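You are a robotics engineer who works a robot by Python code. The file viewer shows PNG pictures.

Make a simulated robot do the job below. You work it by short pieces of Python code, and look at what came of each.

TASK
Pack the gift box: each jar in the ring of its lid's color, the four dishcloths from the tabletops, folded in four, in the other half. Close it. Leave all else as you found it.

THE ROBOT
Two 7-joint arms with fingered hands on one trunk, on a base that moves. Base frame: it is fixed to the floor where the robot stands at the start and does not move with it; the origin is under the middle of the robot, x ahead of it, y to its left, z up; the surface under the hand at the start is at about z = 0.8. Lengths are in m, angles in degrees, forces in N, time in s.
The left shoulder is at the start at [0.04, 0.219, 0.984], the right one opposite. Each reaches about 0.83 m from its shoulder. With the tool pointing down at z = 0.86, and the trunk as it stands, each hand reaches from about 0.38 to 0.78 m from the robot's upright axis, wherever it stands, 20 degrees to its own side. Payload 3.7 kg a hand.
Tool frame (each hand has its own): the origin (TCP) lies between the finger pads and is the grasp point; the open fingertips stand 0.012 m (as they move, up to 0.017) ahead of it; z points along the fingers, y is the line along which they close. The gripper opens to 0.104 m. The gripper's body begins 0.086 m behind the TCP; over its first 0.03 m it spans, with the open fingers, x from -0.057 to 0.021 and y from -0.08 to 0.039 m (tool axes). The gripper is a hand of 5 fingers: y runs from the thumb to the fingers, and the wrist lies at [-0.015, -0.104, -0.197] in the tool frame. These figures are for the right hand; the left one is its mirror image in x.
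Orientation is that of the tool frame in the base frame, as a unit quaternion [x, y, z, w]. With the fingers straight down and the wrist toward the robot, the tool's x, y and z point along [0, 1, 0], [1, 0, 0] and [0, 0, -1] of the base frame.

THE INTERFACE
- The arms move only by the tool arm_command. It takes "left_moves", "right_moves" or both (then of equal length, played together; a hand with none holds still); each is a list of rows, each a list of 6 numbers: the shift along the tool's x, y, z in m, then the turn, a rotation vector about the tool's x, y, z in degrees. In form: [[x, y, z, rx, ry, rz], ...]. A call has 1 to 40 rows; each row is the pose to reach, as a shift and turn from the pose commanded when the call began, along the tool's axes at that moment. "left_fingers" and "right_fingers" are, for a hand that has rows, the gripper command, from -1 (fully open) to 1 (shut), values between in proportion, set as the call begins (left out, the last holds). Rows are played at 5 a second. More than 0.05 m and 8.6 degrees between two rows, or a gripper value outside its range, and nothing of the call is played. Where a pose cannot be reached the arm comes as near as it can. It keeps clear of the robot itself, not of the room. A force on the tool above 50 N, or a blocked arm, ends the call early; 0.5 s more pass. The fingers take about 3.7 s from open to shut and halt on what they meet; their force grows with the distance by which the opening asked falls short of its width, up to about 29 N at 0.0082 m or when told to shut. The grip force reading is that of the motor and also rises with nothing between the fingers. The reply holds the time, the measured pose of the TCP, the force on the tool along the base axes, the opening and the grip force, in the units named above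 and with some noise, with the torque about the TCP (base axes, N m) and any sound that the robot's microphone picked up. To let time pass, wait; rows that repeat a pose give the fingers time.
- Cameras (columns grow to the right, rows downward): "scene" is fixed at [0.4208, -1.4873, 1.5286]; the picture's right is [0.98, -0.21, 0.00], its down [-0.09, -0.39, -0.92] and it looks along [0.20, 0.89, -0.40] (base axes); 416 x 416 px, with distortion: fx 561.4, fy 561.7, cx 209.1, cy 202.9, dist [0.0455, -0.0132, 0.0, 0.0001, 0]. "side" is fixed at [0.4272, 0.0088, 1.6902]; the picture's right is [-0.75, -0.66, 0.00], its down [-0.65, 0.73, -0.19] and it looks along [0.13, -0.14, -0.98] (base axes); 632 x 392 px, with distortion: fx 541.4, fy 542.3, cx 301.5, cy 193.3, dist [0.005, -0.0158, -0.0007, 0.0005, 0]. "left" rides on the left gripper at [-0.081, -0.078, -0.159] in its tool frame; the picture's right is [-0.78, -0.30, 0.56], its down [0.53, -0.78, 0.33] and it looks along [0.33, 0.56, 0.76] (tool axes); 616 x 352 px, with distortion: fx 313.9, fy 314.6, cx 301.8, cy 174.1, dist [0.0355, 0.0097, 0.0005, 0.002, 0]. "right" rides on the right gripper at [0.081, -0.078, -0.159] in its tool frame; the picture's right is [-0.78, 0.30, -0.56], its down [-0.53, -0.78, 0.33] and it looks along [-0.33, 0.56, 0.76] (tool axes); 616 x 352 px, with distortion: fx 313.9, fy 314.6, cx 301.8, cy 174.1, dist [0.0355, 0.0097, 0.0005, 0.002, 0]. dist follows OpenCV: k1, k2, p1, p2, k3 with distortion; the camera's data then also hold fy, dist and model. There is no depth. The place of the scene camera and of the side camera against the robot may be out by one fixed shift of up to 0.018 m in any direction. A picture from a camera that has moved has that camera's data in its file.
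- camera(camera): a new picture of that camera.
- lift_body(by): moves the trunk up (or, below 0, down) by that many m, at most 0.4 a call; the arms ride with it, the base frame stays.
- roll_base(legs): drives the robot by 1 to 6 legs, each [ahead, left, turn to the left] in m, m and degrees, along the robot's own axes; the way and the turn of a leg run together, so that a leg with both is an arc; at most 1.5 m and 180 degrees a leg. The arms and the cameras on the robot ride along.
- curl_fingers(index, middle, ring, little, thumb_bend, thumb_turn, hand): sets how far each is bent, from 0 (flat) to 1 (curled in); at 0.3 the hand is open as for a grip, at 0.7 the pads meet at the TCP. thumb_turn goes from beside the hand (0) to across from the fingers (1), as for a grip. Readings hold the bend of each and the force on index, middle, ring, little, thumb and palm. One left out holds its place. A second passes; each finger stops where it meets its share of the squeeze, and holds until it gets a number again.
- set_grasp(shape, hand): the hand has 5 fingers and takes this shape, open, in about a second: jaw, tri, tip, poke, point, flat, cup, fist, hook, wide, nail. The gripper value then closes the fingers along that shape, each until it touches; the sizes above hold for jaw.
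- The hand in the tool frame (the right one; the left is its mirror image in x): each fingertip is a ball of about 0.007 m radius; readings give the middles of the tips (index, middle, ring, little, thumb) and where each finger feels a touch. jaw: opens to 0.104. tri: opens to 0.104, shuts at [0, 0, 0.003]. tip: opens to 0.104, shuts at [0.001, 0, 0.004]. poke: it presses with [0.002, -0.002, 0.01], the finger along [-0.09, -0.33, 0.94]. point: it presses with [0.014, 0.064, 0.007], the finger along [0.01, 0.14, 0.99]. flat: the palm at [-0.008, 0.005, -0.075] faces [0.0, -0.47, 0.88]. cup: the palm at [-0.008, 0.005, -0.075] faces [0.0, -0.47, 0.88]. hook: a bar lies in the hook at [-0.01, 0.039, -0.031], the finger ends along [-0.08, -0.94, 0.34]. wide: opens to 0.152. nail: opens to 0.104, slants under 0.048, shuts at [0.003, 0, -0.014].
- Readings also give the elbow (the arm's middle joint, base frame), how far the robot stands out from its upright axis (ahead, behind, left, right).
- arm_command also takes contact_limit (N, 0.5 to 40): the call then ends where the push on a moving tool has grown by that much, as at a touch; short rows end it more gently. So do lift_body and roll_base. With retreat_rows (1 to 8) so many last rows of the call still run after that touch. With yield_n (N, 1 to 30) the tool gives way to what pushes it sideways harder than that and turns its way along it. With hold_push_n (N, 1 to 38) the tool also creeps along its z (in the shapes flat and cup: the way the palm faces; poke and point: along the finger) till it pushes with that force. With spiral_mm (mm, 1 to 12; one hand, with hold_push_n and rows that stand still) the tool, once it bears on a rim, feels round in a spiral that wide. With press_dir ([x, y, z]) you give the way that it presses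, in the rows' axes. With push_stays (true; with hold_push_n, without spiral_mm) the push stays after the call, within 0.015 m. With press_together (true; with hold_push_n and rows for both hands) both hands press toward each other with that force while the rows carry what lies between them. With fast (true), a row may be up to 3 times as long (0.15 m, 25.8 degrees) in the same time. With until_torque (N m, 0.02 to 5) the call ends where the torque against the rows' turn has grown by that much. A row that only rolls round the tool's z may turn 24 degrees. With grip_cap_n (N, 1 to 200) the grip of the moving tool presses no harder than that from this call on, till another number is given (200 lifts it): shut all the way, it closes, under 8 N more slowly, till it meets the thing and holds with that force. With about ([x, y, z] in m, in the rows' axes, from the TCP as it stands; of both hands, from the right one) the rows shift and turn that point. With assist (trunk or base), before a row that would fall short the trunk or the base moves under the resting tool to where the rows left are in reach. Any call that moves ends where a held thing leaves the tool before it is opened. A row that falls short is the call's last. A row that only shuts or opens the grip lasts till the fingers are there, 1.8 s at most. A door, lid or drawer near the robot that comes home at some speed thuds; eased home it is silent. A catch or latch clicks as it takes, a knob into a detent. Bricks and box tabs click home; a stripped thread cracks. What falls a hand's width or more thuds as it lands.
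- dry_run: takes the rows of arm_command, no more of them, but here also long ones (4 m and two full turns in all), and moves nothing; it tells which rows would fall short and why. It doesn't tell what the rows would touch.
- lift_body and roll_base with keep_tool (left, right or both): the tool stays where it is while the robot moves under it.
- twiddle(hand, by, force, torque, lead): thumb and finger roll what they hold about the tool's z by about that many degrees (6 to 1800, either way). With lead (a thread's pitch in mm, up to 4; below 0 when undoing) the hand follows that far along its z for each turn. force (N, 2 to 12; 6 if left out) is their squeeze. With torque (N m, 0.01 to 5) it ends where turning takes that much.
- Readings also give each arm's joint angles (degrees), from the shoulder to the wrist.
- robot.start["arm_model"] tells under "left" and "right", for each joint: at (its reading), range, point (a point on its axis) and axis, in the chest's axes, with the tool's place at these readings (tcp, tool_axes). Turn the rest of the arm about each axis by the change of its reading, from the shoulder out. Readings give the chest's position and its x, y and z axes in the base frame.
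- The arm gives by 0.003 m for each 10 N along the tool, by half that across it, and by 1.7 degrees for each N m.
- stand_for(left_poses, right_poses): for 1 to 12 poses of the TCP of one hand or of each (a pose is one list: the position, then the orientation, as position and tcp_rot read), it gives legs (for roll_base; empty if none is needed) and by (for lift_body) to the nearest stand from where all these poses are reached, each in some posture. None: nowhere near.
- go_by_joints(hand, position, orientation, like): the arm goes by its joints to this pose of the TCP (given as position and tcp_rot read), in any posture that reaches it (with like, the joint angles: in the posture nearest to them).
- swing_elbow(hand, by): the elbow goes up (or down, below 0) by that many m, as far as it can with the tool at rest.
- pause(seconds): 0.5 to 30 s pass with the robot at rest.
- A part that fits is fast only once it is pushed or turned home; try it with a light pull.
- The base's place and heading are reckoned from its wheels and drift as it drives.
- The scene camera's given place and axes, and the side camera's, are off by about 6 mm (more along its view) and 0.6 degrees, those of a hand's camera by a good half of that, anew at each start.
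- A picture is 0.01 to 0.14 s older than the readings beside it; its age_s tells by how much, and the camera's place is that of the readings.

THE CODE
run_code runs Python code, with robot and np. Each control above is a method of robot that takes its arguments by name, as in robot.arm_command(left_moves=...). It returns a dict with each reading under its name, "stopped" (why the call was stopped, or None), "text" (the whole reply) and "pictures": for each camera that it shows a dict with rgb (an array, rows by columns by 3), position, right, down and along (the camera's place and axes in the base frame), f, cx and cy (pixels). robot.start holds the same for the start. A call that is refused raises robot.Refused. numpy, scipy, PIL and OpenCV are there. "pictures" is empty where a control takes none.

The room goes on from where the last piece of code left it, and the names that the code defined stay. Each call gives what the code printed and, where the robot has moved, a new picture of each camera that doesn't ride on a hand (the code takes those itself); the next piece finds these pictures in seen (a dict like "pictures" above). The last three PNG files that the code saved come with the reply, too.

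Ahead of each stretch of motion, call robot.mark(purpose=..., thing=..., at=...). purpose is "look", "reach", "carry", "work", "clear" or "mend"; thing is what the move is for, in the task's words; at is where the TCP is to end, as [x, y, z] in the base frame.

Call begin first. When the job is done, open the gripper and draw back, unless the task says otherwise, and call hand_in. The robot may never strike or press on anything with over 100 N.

Request:
begin()

```text
The code runs in /workdir/runs/start0.
time_s: 0.0
left_position: [0.5621, 0.1826, 0.9352]
left_tcp_rot: [0.705, 0.709, 0.0, -0.004]
left_wrist_force: [0.0, 0.0, 0.0]
left_moment: [0.0, 0.0, 0.0]
left_gripper_width: 0.1036
left_finger_force: 0.1
left_shape: jaw
left_bend: [0.3, 0.3, 0.3, 0.3, 0.3, 0.97]
left_finger forces: [0.0, 0.0, 0.0, 0.0, 0.0, 0.1]
left_fingertips: [[-0.0053, 0.0585, 0.0028], [0.0115, 0.0588, 0.0034], [0.0274, 0.0602, -0.0001], [0.043, 0.0566, -0.0195], [-0.0005, -0.0593, 0.0023]]
left_joint angles: [85.9, 36.2, -55.1, 94.6, 58.2, -99.3, 45.8]
left_elbow: [0.306, 0.393, 0.9771]
right_position: [0.4524, -0.3528, 0.9847]
right_tcp_rot: [0.71, 0.705, -0.004, -0.003]
right_wrist_force: [0.0, 0.0, 0.0]
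right_moment: [0.0, 0.0, 0.0]
right_gripper_width: 0.1036
right_finger_force: 0.1
right_shape: jaw
right_bend: [0.3, 0.3, 0.3, 0.3, 0.3, 0.97]
right_finger forces: [0.0, 0.0, 0.0, 0.0, 0.0, 0.0]
right_fingertips: [[0.0064, 0.0574, 0.0028], [-0.0112, 0.0588, 0.0032], [-0.0279, 0.0597, 0.0], [-0.0432, 0.0578, -0.0192], [-0.0002, -0.0589, 0.0016]]
right_joint angles: [79.1, 63.1, -33.7, 107.1, -106.1, 106.8, -148.3]
right_elbow: [0.194, -0.497, 0.9722]
trunk travel left (down, up): [-0.221, 0.25]
robot x, y, heading: [-0.0013, -0.0005, -0.0]
stands out: [0.64, 0.43, 0.47, 0.57]
chest position: [0.0015, -0.0008, 0.9839]
chest axes: [[1.0, 0.0, -0.0015], [0.0, 1.0, 0.0008], [0.0015, -0.0008, 1.0]]
at 0 s; pictures: scene, side
```

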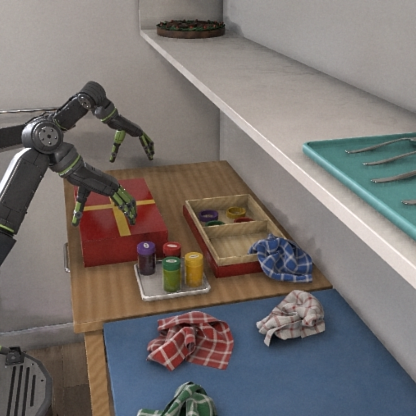

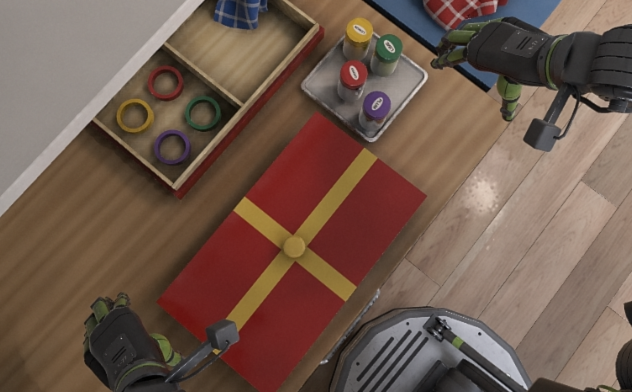

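```python
import numpy as np, cv2, json
from PIL import Image
print(robot.start.keys())
P=robot.start['pictures']
for k,v in P.items():
    print(k,{a:(b if a!='rgb' else b.shape) for a,b in v.items()})
def save(img,name,s=1):
    im=Image.fromarray(np.asarray(img).astype(np.uint8))
    if s!=1: im=im.resize((int(im.width*s),int(im.height*s)),Image.LANCZOS)
    im.save(name)
save(P['scene']['rgb'],'scene0.png',3)
save(P['side']['rgb'],'side0.png',2.4)
l=robot.camera(camera='left'); r=robot.camera(camera='right')
print(l.keys()); 
L0=l['pictures']['left'];R0=r['pictures']['right']
save(np.vstack([L0['rgb'],R0['rgb']]),'hands0.png',2)
print(robot.start['arm_model'])
print(l['text'])
```

```text
dict_keys(['stopped', 'text', 'time_s', 'left_position', 'left_tcp_rot', 'left_wrist_force', 'left_moment', 'left_gripper_width', 'left_finger_force', 'left_shape', 'left_bend', 'left_finger forces', 'left_fingertips', 'left_joint angles', 'left_elbow', 'right_position', 'right_tcp_rot', 'right_wrist_force', 'right_moment', 'right_gripper_width', 'right_finger_force', 'right_shape', 'right_bend', 'right_finger forces', 'right_fingertips', 'right_joint angles', 'right_elbow', 'trunk travel left (down, up)', 'robot x, y, heading', 'stands out', 'chest position', 'chest axes', 'pictures', 'arm_model'])
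scene {'position': array([ 0.4208, -1.4873,  1.5286]), 'right': array([ 0.9766, -0.215 ,  0.    ]), 'down': array([-0.0867, -0.3937, -0.9152]), 'along': array([ 0.1968,  0.8938, -0.4031]), 'f': 561.4, 'cx': 209.1, 'cy': 202.9, 'fy': 561.7, 'dist': array([ 0.0455, -0.0132,  0.    ,  0.0001,  0.    ]), 'model': 'radial', 'age_s': 0.116, 'rgb': (416, 416, 3)}
right {'position': array([ 0.3758, -0.2713,  1.1441]), 'right': array([ 0.2947, -0.7775,  0.5555]), 'down': array([-0.784 , -0.5291, -0.3246]), 'along': array([ 0.5463, -0.3398, -0.7655]), 'f': 313.9, 'cx': 301.8, 'cy': 174.1, 'fy': 314.6, 'dist': array([0.0355, 0.0097, 0.0005, 0.002 , 0.    ]), 'model': 'radial', 'age_s': 0.12, 'rgb': (352, 616, 3)}
left {'position': array([0.4847, 0.0998, 1.0938]), 'right': array([-0.2959, -0.7751, -0.5582]), 'down': array([-0.7808,  0.5329, -0.3261]), 'along': array([ 0.5503,  0.3393, -0.7629]), 'f': 313.9, 'cx': 301.8, 'cy': 174.1, 'fy': 314.6, 'dist': array([0.0355, 0.0097, 0.0005, 0.002 , 0.    ]), 'model': 'radial', 'age_s': 0.131, 'rgb': (352, 616, 3)}
side {'position': array([0.4272, 0.0088, 1.6902]), 'right': array([-0.7485, -0.6631,  0.    ]), 'down': array([-0.6508,  0.7346, -0.1919]), 'along': array([ 0.1273, -0.1436, -0.9814]), 'f': 541.4, 'cx': 301.5, 'cy': 193.3, 'fy': 542.3, 'dist': array([ 0.005 , -0.0158, -0.0007,  0.0005,  0.    ]), 'model': 'radial', 'age_s': 0.111, 'rgb': (392, 632, 3)}
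dict_keys(['stopped', 'text', 'taken', 'pictures'])
{'left': {'at': [85.9, 36.2, -55.14, 94.55, 58.18, -99.26, 45.78], 'range': [[-66.0, 170.0], [-23.0, 147.0], [-147.0, 147.0], [2.0, 144.0], [-164.0, 164.0], [-115.0, 115.0], [-172.0, 172.0]], 'point': [[0.0385, 0.1514, 0.0005], [0.0385, 0.2199, 0.0005], [0.1151, 0.2761, -0.0049], [0.3043, 0.394, -0.0068], [0.3641, 0.3385, 0.0434], [0.4553, 0.1979, 0.1509], [0.4882, 0.1982, 0.1069]], 'axis': [[0.0, -1.0, 0.0008], [0.0699, 0.0008, 0.9976], [-0.805, -0.5906, 0.0569], [0.2794, -0.4619, -0.8418], [-0.4579, 0.7065, -0.5396], [-0.5699, -0.6991, -0.4318], [-0.5998, -0.0052, 0.8001]], 'slides': [False, False, False, False, False, False, False], 'tcp': [0.5593, 0.1839, -0.0467], 'tool_axes': [[-0.005, 1.0, 0.0028], [1.0, 0.005, -0.0025], [-0.0025, 0.0028, -1.0]]}, 'right': {'at': [79.14, 63.13, -33.73, 107.06, -106.06, 106.83, -148.25], 'range': [[-66.0, 170.0], [-23.0, 147.0], [-147.0, 147.0], [2.0, 144.0], [-164.0, 164.0], [-115.0, 115.0], [-172.0, 172.0]], 'point': [[0.0385, -0.1498, 0.0008], [0.0385, -0.2184, 0.0008], [0.0808, -0.3033, -0.0072], [0.1922, -0.4963, -0.0113], [0.2498, -0.4648, 0.0585], [0.346, -0.3648, 0.2013], [0.3789, -0.3652, 0.1572]], 'axis': [[0.0, -1.0, 0.0008], [-0.1869, -0.0008, -0.9824], [0.444, -0.8921, -0.0838], [-0.625, -0.3753, 0.6845], [0.4835, 0.5022, 0.7169], [-0.4161, 0.8524, -0.3166], [0.5971, -0.0064, -0.8021]], 'slides': [False, False, False, False, False, False, False], 'tcp': [0.4494, -0.3511, 0.0034], 'tool_axes': [[0.0071, 1.0, -0.0028], [1.0, -0.0071, -0.0059], [-0.0059, -0.0027, -1.0]]}}
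taken
at 0 s; pictures: scene0.png, side0.png, hands0.png
```

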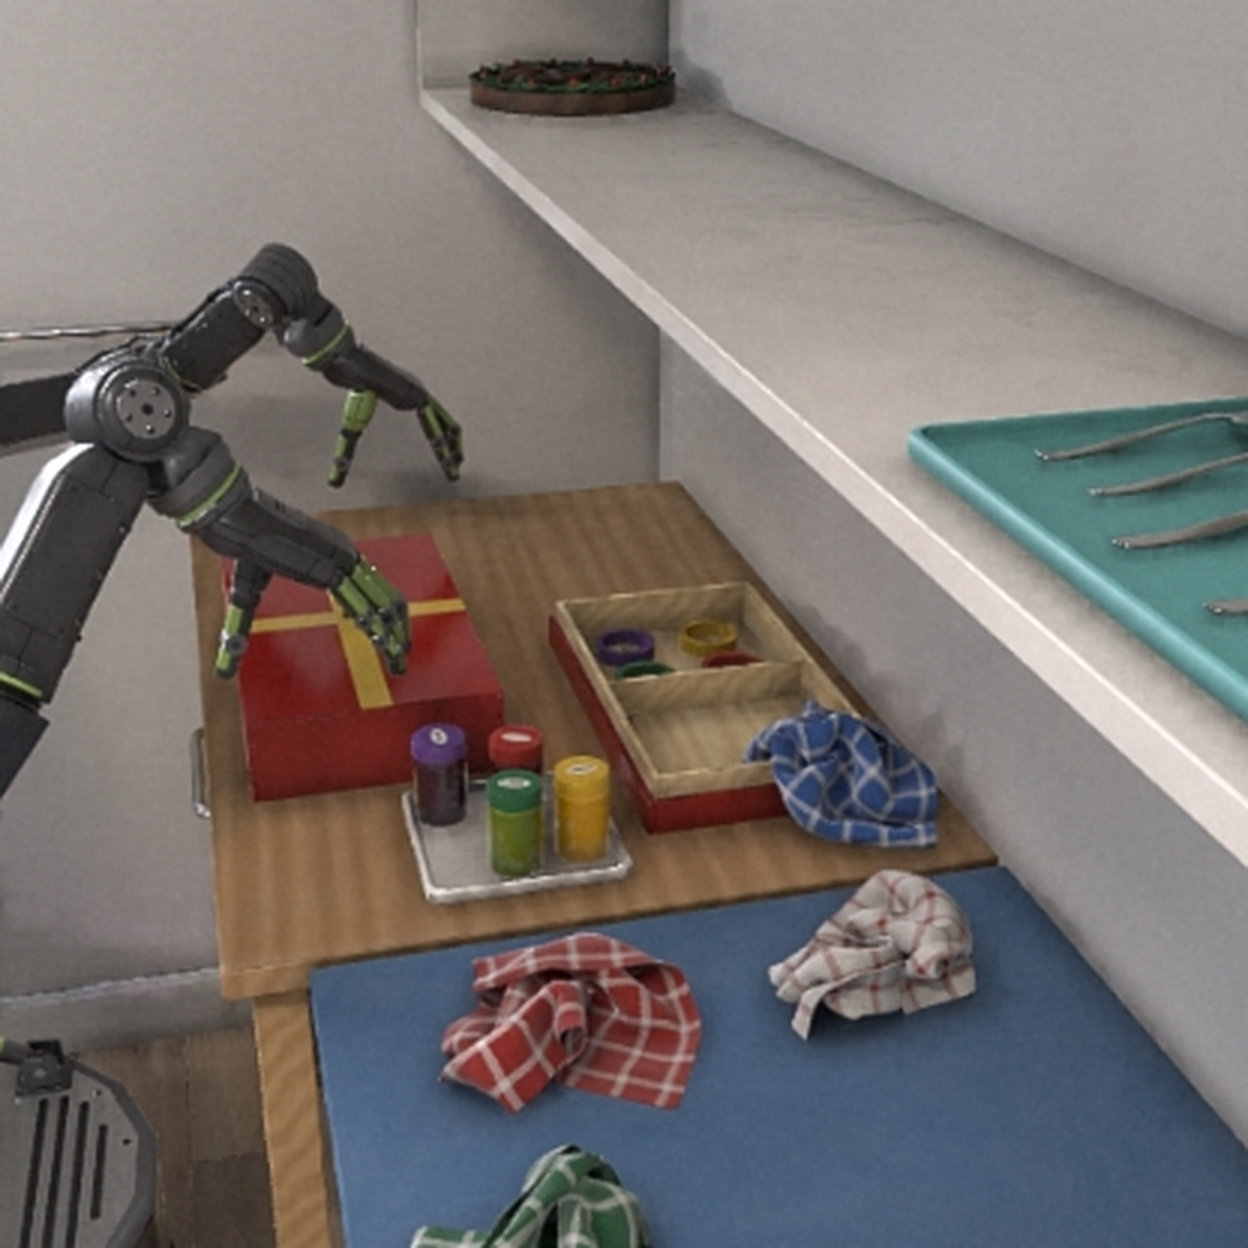

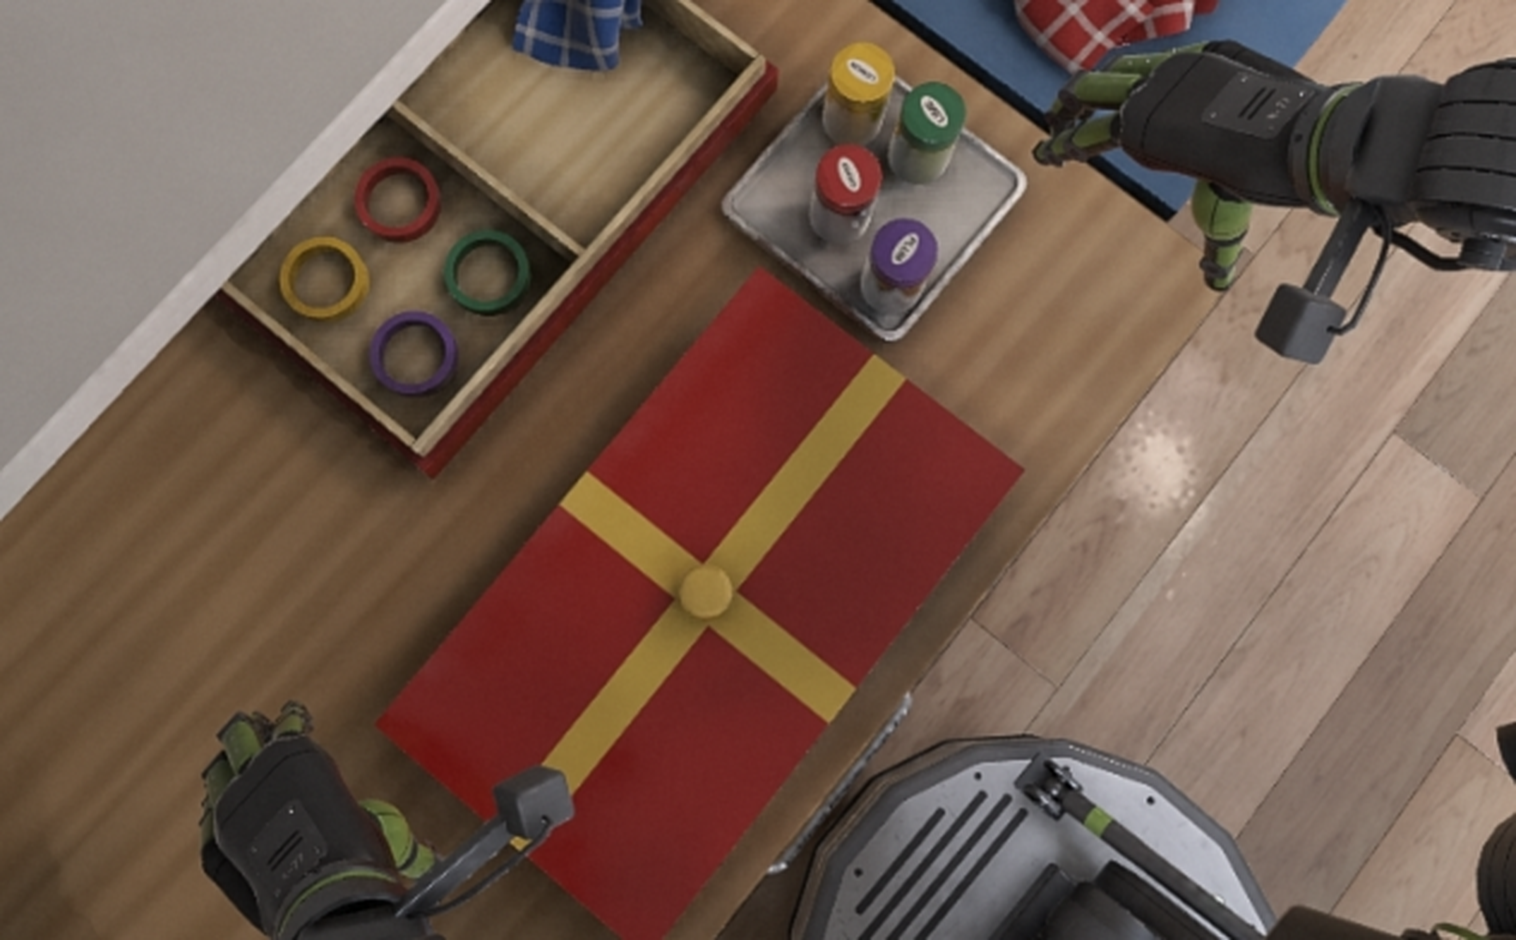

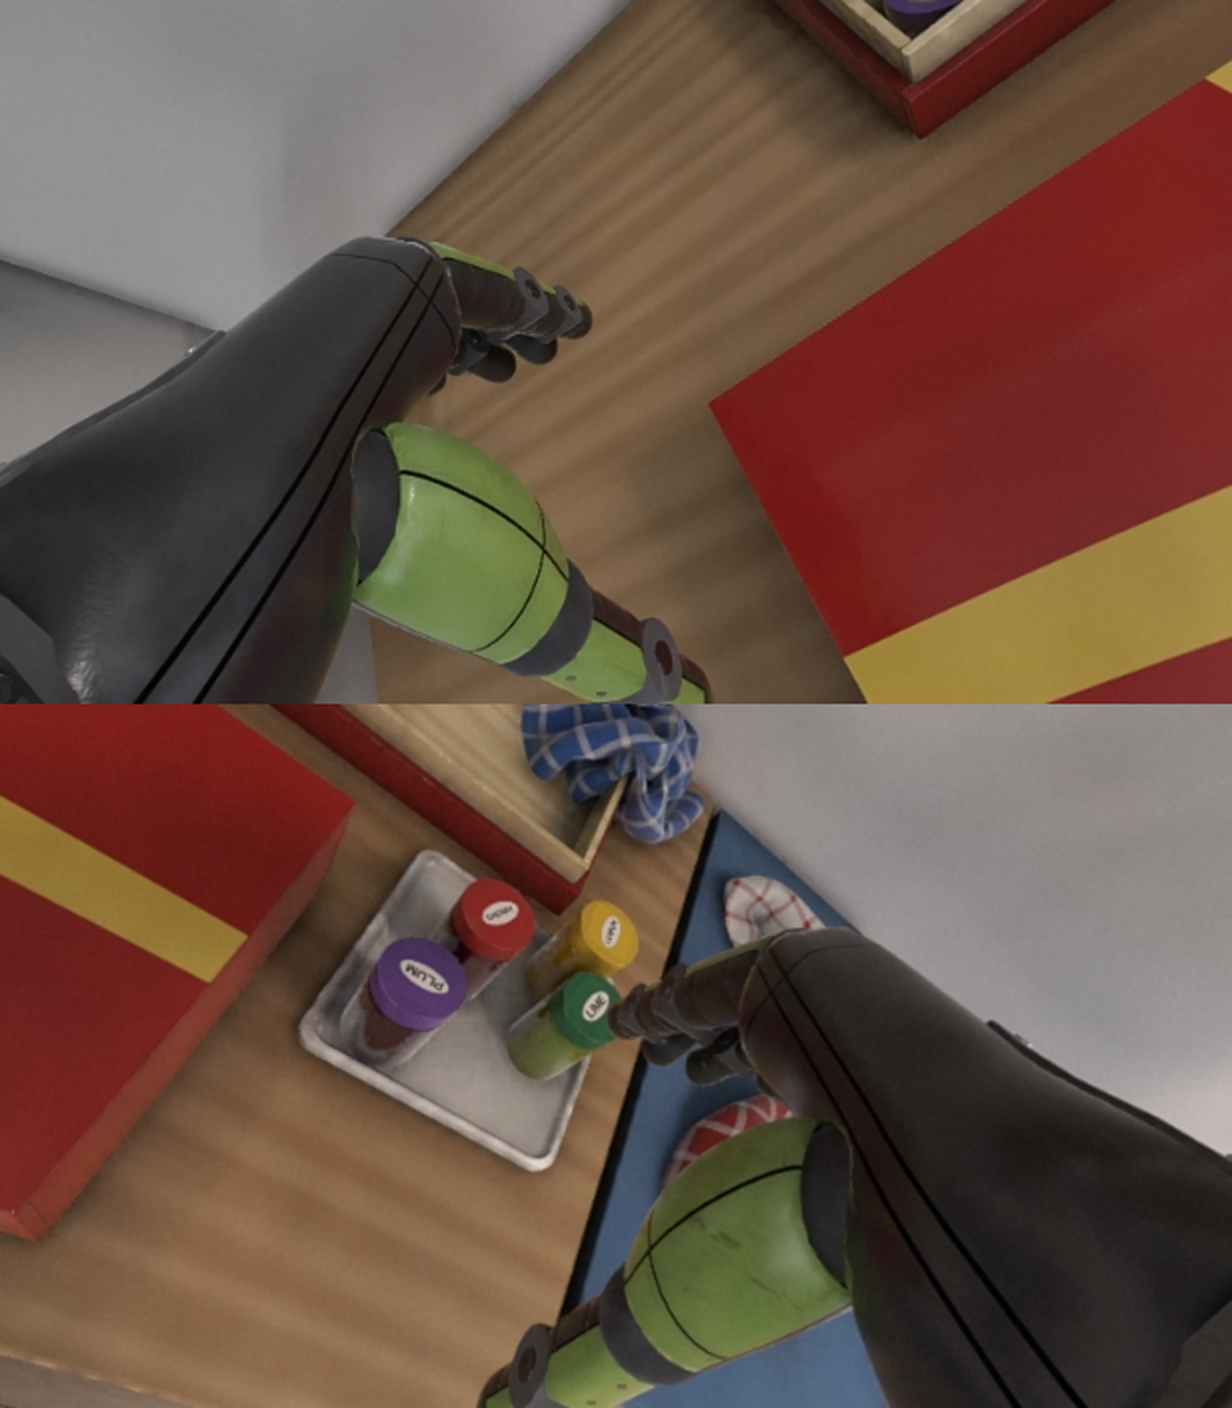

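```python
import time
from scipy.spatial.transform import Rotation as Rot, Slerp
np.set_printoptions(precision=4,suppress=True,linewidth=160)
def Kof(c): return np.array([[c['f'],0,c['cx']],[0,c.get('fy',c['f']),c['cy']],[0,0,1.]])
def Rof(c): return np.array([c['right'],c['down'],c['along']])
def ray(c,uv):
    p=cv2.undistortPoints(np.array([[uv]],float),Kof(c),np.array(c['dist'],float))[0,0]
    d=Rof(c).T@np.array([p[0],p[1],1.]); return np.array(c['position'],float),d/np.linalg.norm(d)
def onz(c,uv,z):
    o,d=ray(c,uv); return o+d*(z-o[2])/d[2]
def proj(c,X):
    X=np.atleast_2d(np.array(X,float)); Y=(X-c['position'])@Rof(c).T
    uv,_=cv2.projectPoints(Y,np.zeros(3),np.zeros(3),Kof(c),np.array(c['dist'],float)); return uv[:,0]
def tri(obs):
    A=np.zeros((3,3));b=np.zeros(3);rs=[]
    for c,uv in obs:
        o,d=ray(c,uv);M=np.eye(3)-np.outer(d,d);A+=M;b+=M@o;rs.append((o,d))
    X=np.linalg.solve(A,b)
    return X,[round(float(np.linalg.norm(np.cross(X-o,d))),4) for o,d in rs]
def crop(c,box,s,name=None,grid=10):
    x0,y0,x1,y1=box
    im=c['rgb'][y0:y1,x0:x1]
    im=cv2.resize(im,None,fx=s,fy=s,interpolation=cv2.INTER_CUBIC).copy()
    if grid:
        for x in range((x0//grid+1)*grid,x1,grid):
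            X=int((x-x0+.5)*s); cv2.line(im,(X,0),(X,8),(255,255,0),1)
            if x%(2*grid)==0: cv2.putText(im,str(x),(X-12,20),0,0.4,(255,255,0),1)
        for y in range((y0//grid+1)*grid,y1,grid):
            Y=int((y-y0+.5)*s); cv2.line(im,(0,Y),(8,Y),(255,255,0),1)
            if y%(2*grid)==0: cv2.putText(im,str(y),(10,Y+4),0,0.4,(255,255,0),1)
    if name: save(im,name)
    return im
S0=P['scene'];D0=P['side']
def s_(x,y,s=3): return ((x+.5)/s-.5,(y+.5)/s-.5)
def d_(x,y): return s_(x,y,2.4)
def l_(x,y): return s_(x,y,2)
def r_(x,y): return s_(x,y-704,2)
pts={
'lid far-right top':[(S0,s_(503,690)),(D0,d_(762,268)),(R0,r_(355,803))],
'lid near-right top':[(S0,s_(246,724)),(D0,d_(1024,468)),(R0,r_(17,1213))],
'lid far-left top':[(S0,s_(431,535)),(D0,d_(376,723)),(L0,l_(709,404))],
'box near right top':[(S0,s_(654,786)),(D0,d_(765,59)),(R0,r_(586,868))],
'box near left top':[(S0,s_(556,602)),(D0,d_(417,452)),(L0,l_(905,56))],
'box far left top':[(S0,s_(749,583)),(D0,d_(222,288))],
'purple':[(S0,s_(438,736)),(D0,d_(905,249)),(R0,r_(421,979))],
'red':[(S0,s_(516,737)),(D0,d_(849,174)),(R0,r_(497,915))],
'green':[(S0,s_(515,783)),(D0,d_(934,111)),(R0,r_(591,1008))],
'yellow':[(S0,s_(582,768)),(D0,d_(862,72)),(R0,r_(610,932))],
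'ring purple':[(S0,s_(626,641)),(D0,d_(413,353))],
'ring yellow':[(S0,s_(709,631)),(D0,d_(324,278))],
'table corner':[(S0,s_(221,971)),(D0,d_(1250,258))],
'mat corner':[(S0,s_(312,970)),(D0,d_(1172,217))],
'mat far corner':[(S0,s_(1003,866)),(R0,r_(719,811))],
'box near right bottom':[(S0,s_(649,832)),(R0,r_(560,912))],
'lid near right bottom':[(S0,s_(255,800)),(R0,r_(35,1241))],
}
for k,v in pts.items(): print(k,*tri(v))
crop(S0,(120,180,340,416),5,'a.png')
crop(D0,(80,0,440,210),4,'b.png')
```

```text
lid far-right top [ 0.5941 -0.2199  0.893 ] [0.0026, 0.0036, 0.0014]
lid near-right top [ 0.3868 -0.2295  0.8913] [0.0076, 0.0025, 0.0057]
lid far-left top [0.5781 0.1526 0.8961] [0.0066, 0.0053, 0.005]
box near right top [ 0.6983 -0.3422  0.8575] [0.0045, 0.0064, 0.0031]
box near left top [0.6854 0.0219 0.8634] [0.0055, 0.0088, 0.0074]
box far left top [0.8716 0.0198 0.8636] [0.0067, 0.0067]
purple [ 0.5326 -0.2883  0.8932] [0.0039, 0.0052, 0.0026]
red [ 0.5925 -0.3032  0.8921] [0.003, 0.006, 0.0037]
green [ 0.5803 -0.3728  0.89  ] [0.0025, 0.0066, 0.0052]
yellow [ 0.6338 -0.3636  0.8911] [0.0022, 0.0055, 0.004]
ring purple [ 0.7422 -0.033   0.8409] [0.0037, 0.0037]
ring yellow [ 0.8253 -0.0307  0.8421] [0.0027, 0.0027]
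table corner [ 0.3577 -0.4726  0.8235] [0.0038, 0.0038]
mat corner [ 0.4182 -0.4671  0.8108] [0.0028, 0.0028]
mat far corner [ 0.9481 -0.4465  0.806 ] [0.0056, 0.0056]
box near right bottom [ 0.6892 -0.3461  0.8165] [0.0001, 0.0001]
lid near right bottom [ 0.3854 -0.2255  0.817 ] [0.0052, 0.0052]
at 0 s; pictures: a.png, b.png
```

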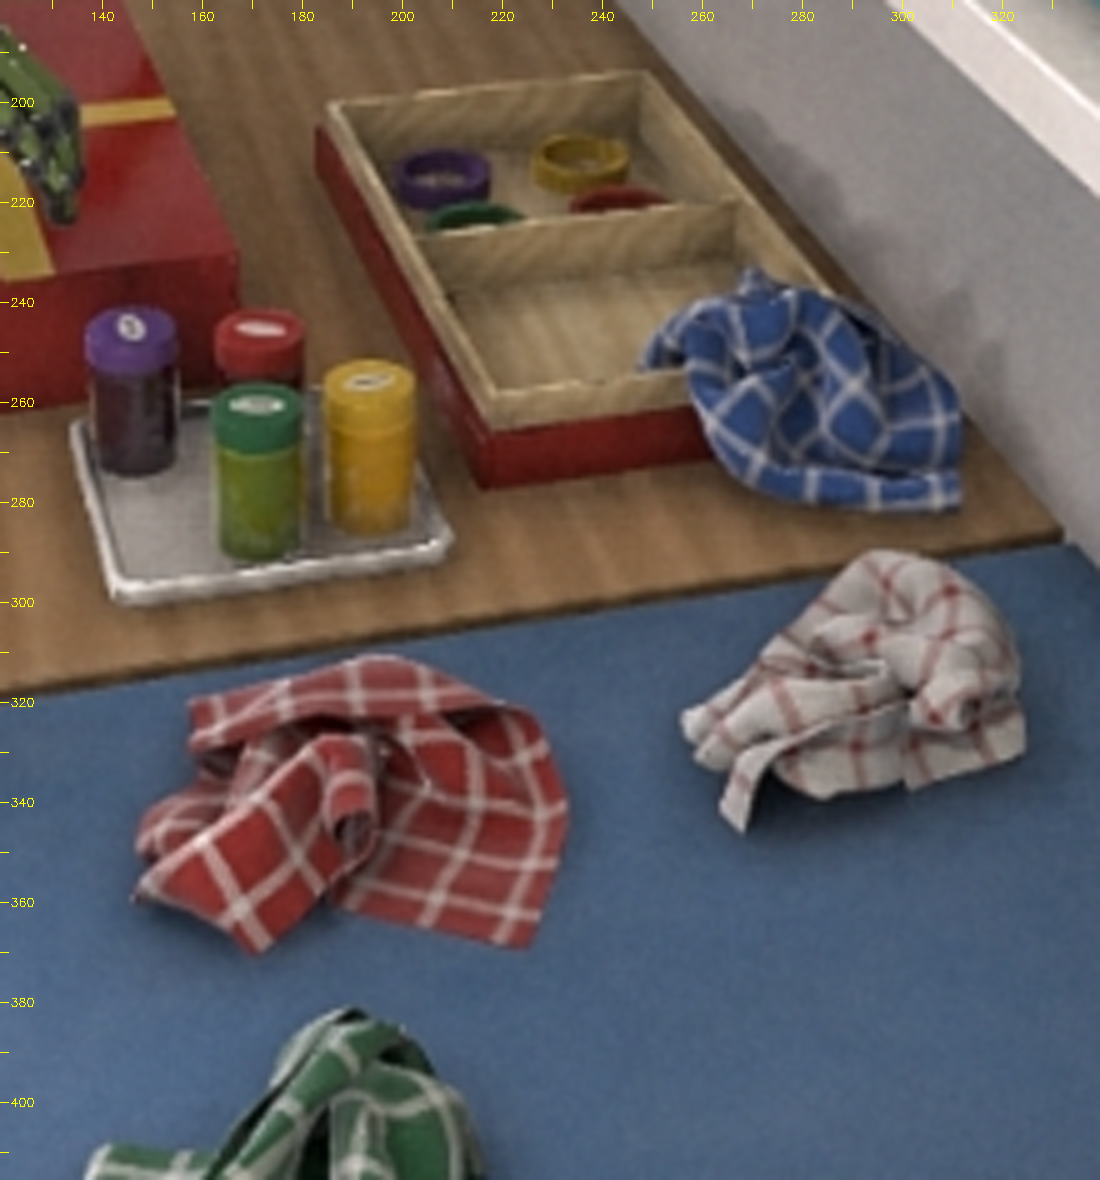

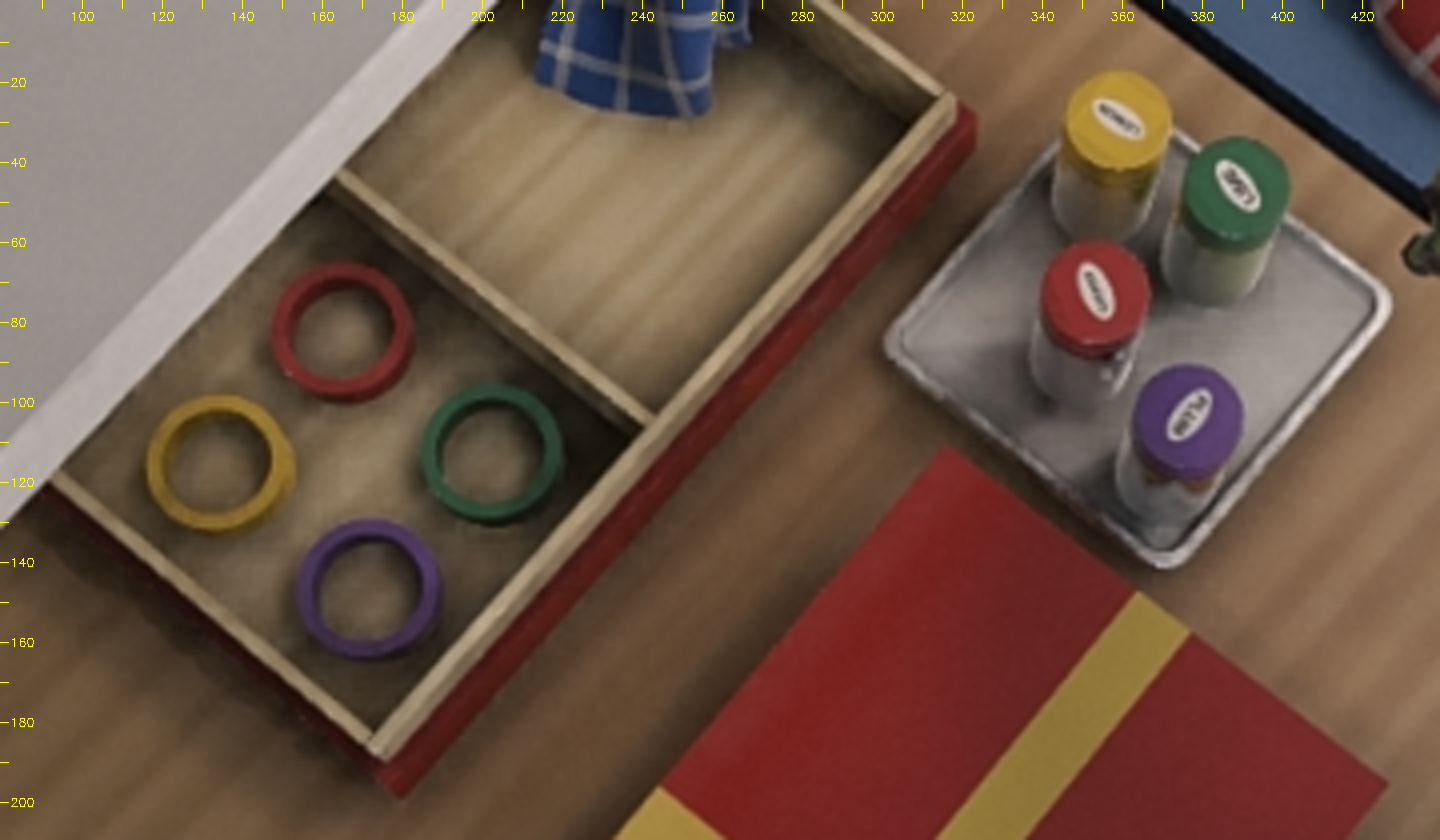

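```python
def plane(c,a,b):
    o,d1=ray(c,a);_,d2=ray(c,b);n=np.cross(d1,d2);n/=np.linalg.norm(n);return n,n@o
def line2(c1,a1,b1,c2,a2,b2,ys=(-0.8,-0.3,0.2)):
    n1,k1=plane(c1,a1,b1);n2,k2=plane(c2,a2,b2)
    return [np.linalg.solve(np.array([n1,n2,[0,1,0]]),[k1,k2,y]) for y in ys]
print('shelf front bottom',line2(S0,s_(422,103),s_(1246,866),D0,d_(0,520),d_(490,0)))
print('shelf front top',line2(S0,s_(426,93),s_(1246,812),D0,d_(0,470),d_(440,0)))
for p in [(1010,737),(900,770),(830,840),(790,920),(1150,760),(1240,850)]:
    print('base',onz(D0,d_(*p),0.25),onz(D0,d_(*p),0.3))
print('base S',[onz(S0,s_(*p),0.28) for p in [(155,1140),(120,1085),(150,1240)]])
print('table left corners',onz(S0,s_(681,483),0.812),onz(S0,s_(190,523),0.812),onz(S0,s_(997,860),0.812))
print('mat',[onz(S0,s_(*p),0.81) for p in [(345,1246),(1246,1130),(1246,1246)]])
print('red cloth',[onz(S0,s_(*p),0.815) for p in [(680,1108),(515,1110),(441,1078),(475,965),(700,1020),(560,1083)]])
print('white cloth',[onz(S0,s_(*p),0.815) for p in [(807,1038),(770,975),(975,990),(890,875)]])
print('green cloth',[onz(S0,s_(*p),0.815) for p in [(412,1235),(650,1240),(570,1180)]])
print('handle',tri([(S0,s_(203,815)),(D0,d_(907,700))]),tri([(S0,s_(198,735)),(D0,d_(775,868))]))
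q=[0.707,0.707,0,0]
for p in [(0.825,-0.03,0.9),(0.825,-0.11,0.9),(0.742,-0.03,0.9),(0.53,-0.29,0.89)]:
    print(p,robot.stand_for(right_poses=[list(p)+q])['text'])
```

```text
shelf front bottom [array([ 0.6856, -0.8   ,  1.2539]), array([ 0.6671, -0.3   ,  1.2577]), array([0.6485, 0.2   , 1.2615])]
shelf front top [array([ 0.7065, -0.8   ,  1.2514]), array([ 0.6799, -0.3   ,  1.2625]), array([0.6533, 0.2   , 1.2735])]
base [ 0.1827 -0.1824  0.25  ] [ 0.1912 -0.1757  0.3   ]
base [ 0.2496 -0.0766  0.25  ] [ 0.2557 -0.0736  0.3   ]
base [0.2587 0.0288 0.25  ] [0.2646 0.0281 0.3   ]
base [0.2373 0.1187 0.25  ] [0.2439 0.1149 0.3   ]
base [ 0.0542 -0.2638  0.25  ] [ 0.0671 -0.2543  0.3   ]
base [-0.0755 -0.2534  0.25  ] [-0.058  -0.2443  0.3   ]
base S [array([0.2347, 0.0183, 0.28  ]), array([0.1933, 0.1184, 0.28  ]), array([ 0.2355, -0.1276,  0.28  ])]
table left corners [0.9221 0.4776 0.812 ] [0.3159 0.4639 0.812 ] [ 0.9491 -0.4381  0.812 ]
mat [array([ 0.4219, -0.7341,  0.81  ]), array([ 0.9732, -0.7557,  0.81  ]), array([ 0.9211, -0.8419,  0.81  ])]
red cloth [array([ 0.6341, -0.6691,  0.815 ]), array([ 0.5328, -0.6486,  0.815 ]), array([ 0.491 , -0.6083,  0.815 ]), array([ 0.5285, -0.4923,  0.815 ]), array([ 0.6687, -0.5868,  0.815 ]), array([ 0.5648, -0.6297,  0.815 ])]
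white cloth [array([ 0.7334, -0.6204,  0.815 ]), array([ 0.7295, -0.5486,  0.815 ]), array([ 0.8633, -0.595 ,  0.815 ]), array([ 0.8574, -0.4452,  0.815 ])]
green cloth [array([ 0.4596, -0.7394,  0.815 ]), array([ 0.5908, -0.7724,  0.815 ]), array([ 0.5552, -0.7162,  0.815 ])]
handle (array([ 0.3326, -0.0895,  0.7297]), [0.0042, 0.0042]) (array([0.3272, 0.0623, 0.7344]), [0.0048, 0.0048])
(0.825, -0.03, 0.9) legs: [[0.15, 0.15, 0.0], [0.0, 0.0, 15.0]]
by: 0.0
(0.825, -0.11, 0.9) legs: [[0.15, 0.075, 0.0], [0.0, 0.0, 15.0]]
by: 0.0
(0.742, -0.03, 0.9) legs: [[0.15, 0.075, 0.0]]
by: 0.0
(0.53, -0.29, 0.89) legs: []
by: 0.0
at 0 s; pictures: scene, side
```

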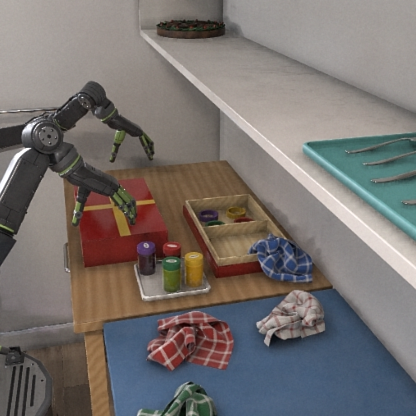

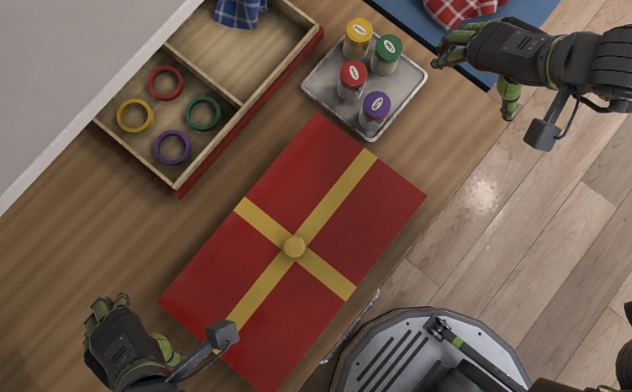

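```python
ST=dict(robot.start)
def pose(r,h): return np.array(r[h+'_position'],float),Rot.from_quat(r[h+'_tcp_rot'])
def tips(r,h):
    p,R=pose(r,h); return p+R.apply(np.array(r[h+'_fingertips']))
def overlay(c,box,s,X,name=None,grid=10,col=(0,255,255),r=3):
    im=crop(c,box,s,None,grid)
    for u in proj(c,X):
        cv2.circle(im,(int(round((u[0]-box[0]+.5)*s)),int(round((u[1]-box[1]+.5)*s))),r,col,1)
    if name: save(im,name)
    return im
T=np.vstack([tips(ST,'left'),tips(ST,'right')])
print(proj(S0,T),proj(D0,T))
overlay(S0,(60,110,170,240),9,T,'a.png')
a=overlay(D0,(420,10,540,130),7,T); b=overlay(D0,(70,272,190,392),7,T)
save(np.hstack([a,b]),'b.png')
crop(S0,(0,290,140,416),7,'c.png')
```

```text
[[157.3645 162.576 ]
 [156.7298 160.9753]
 [156.4454 158.2583]
 [154.4654 151.0079]
 [119.446  164.4985]
 [138.3873 222.631 ]
 [139.789  226.1228]
 [140.891  228.06  ]
 [140.3627 223.1731]
 [ 85.1513 227.8006]] [[114.8711 297.8659]
 [106.1764 307.109 ]
 [ 96.2324 315.408 ]
 [ 84.2575 326.6561]
 [174.1389 359.491 ]
 [426.0197  64.9824]
 [433.172   55.7147]
 [440.7628  45.9966]
 [452.3265  32.596 ]
 [495.253  114.1606]]
at 0 s; pictures: a.png, b.png, c.png
```

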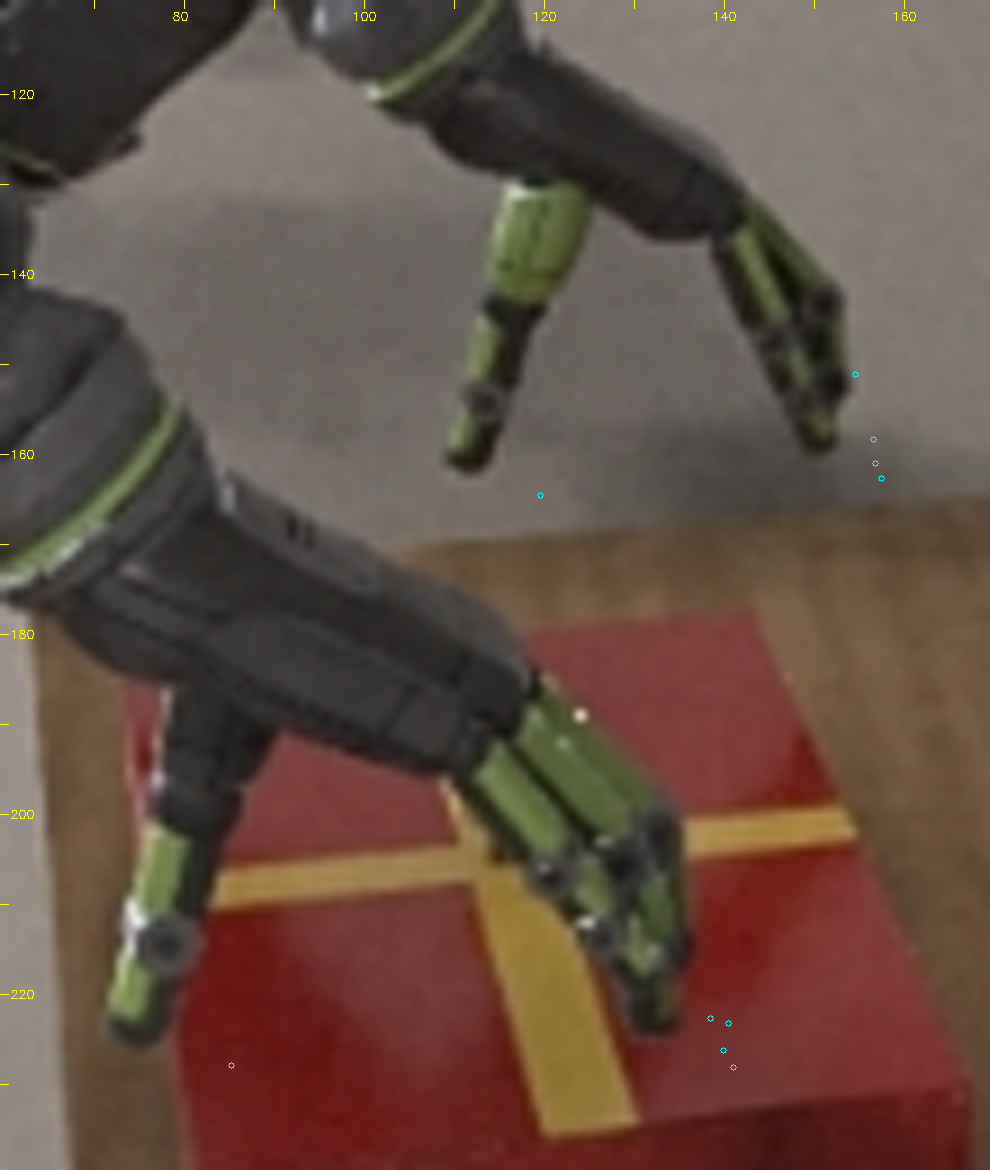

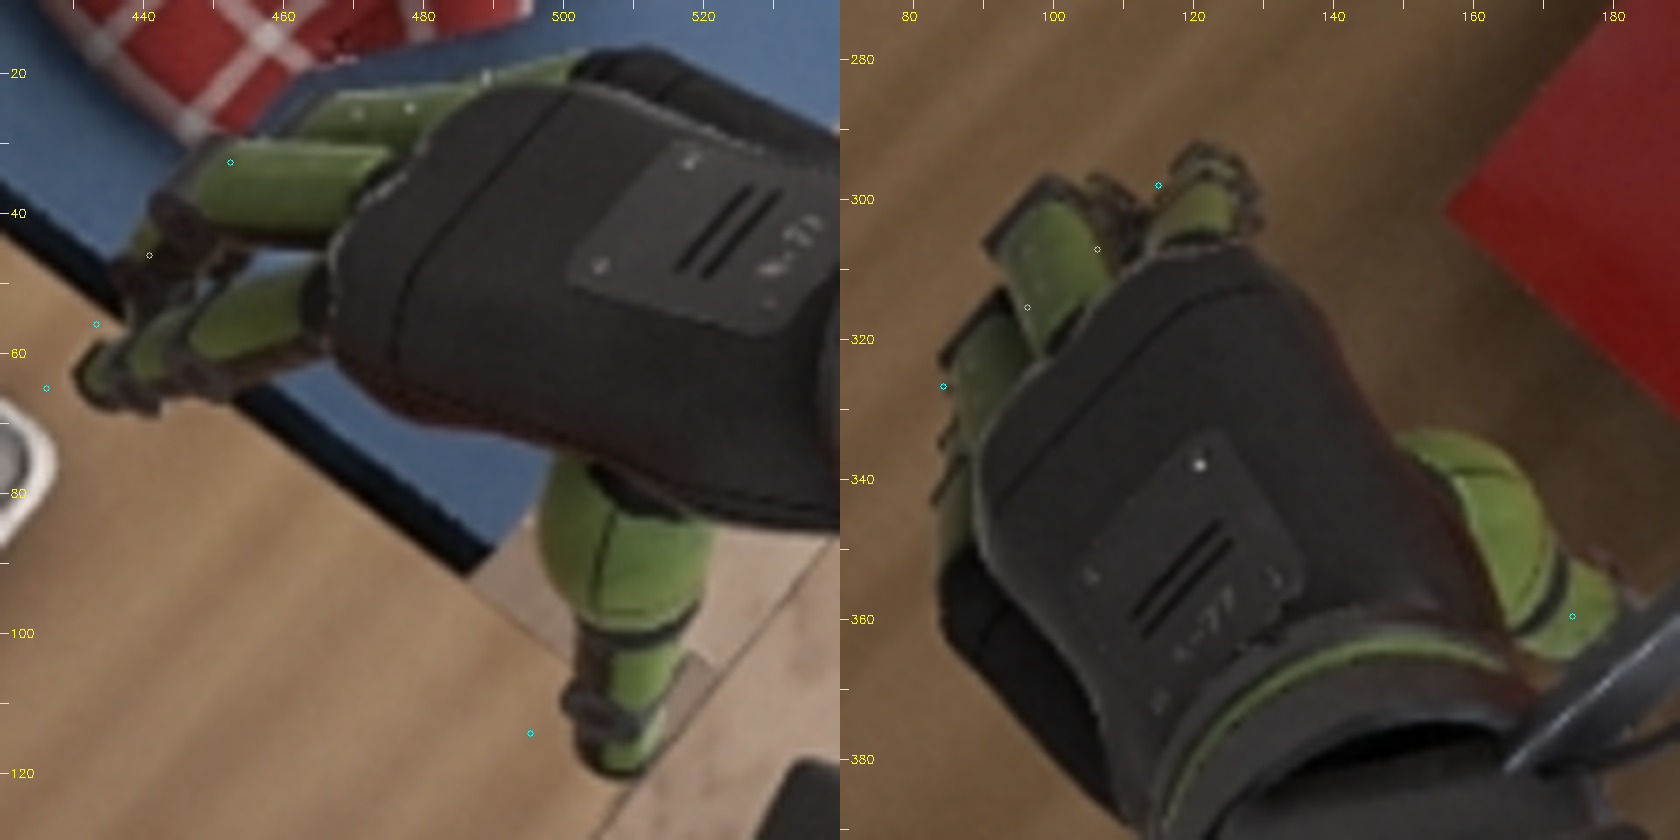

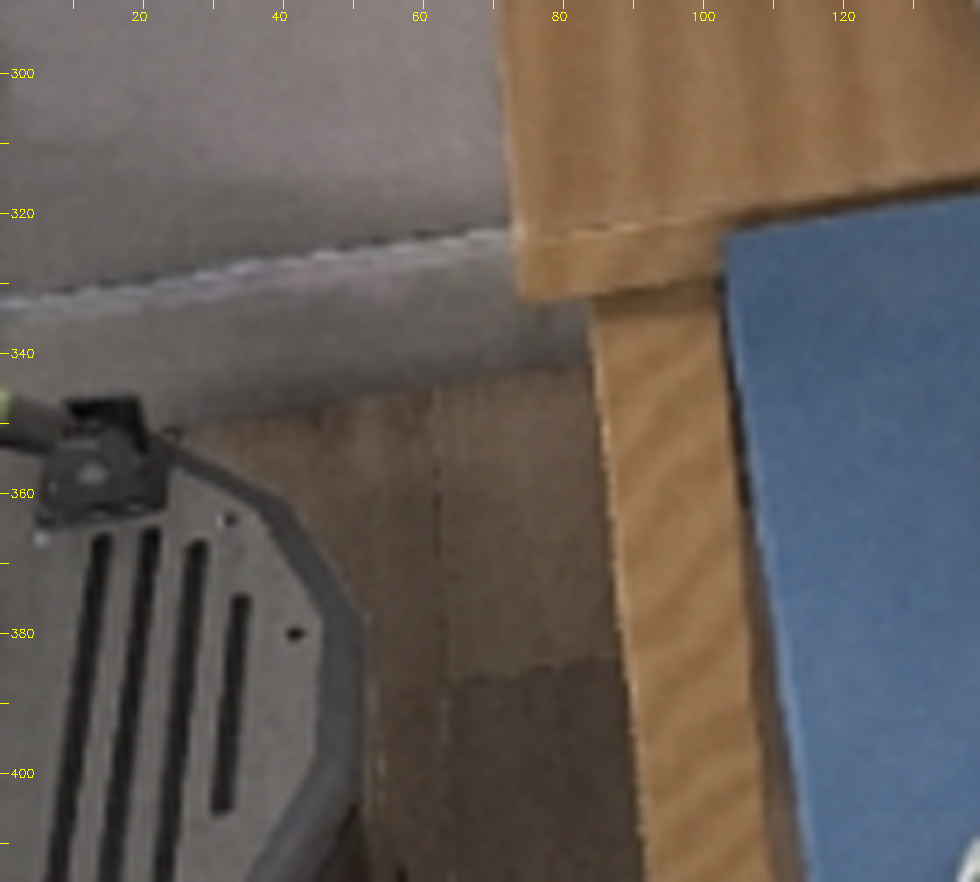

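```python
def avgcam(name,n=4):
    cs=[robot.camera(camera=name)['pictures'][name] for i in range(n)]
    c=dict(cs[-1]); c['rgb']=np.mean([x['rgb'].astype(float) for x in cs],0).round().astype(np.uint8); return c
S0=avgcam('scene');D0=avgcam('side');R0=avgcam('right');L0=avgcam('left')
crop(R0,(130,0,370,245),6,'a.png')
crop(D0,(280,0,440,160),8,'b.png')
crop(S0,(70,190,260,310),8,'c.png')
```

```text
at 0 s; pictures: a.png, b.png, c.png
```

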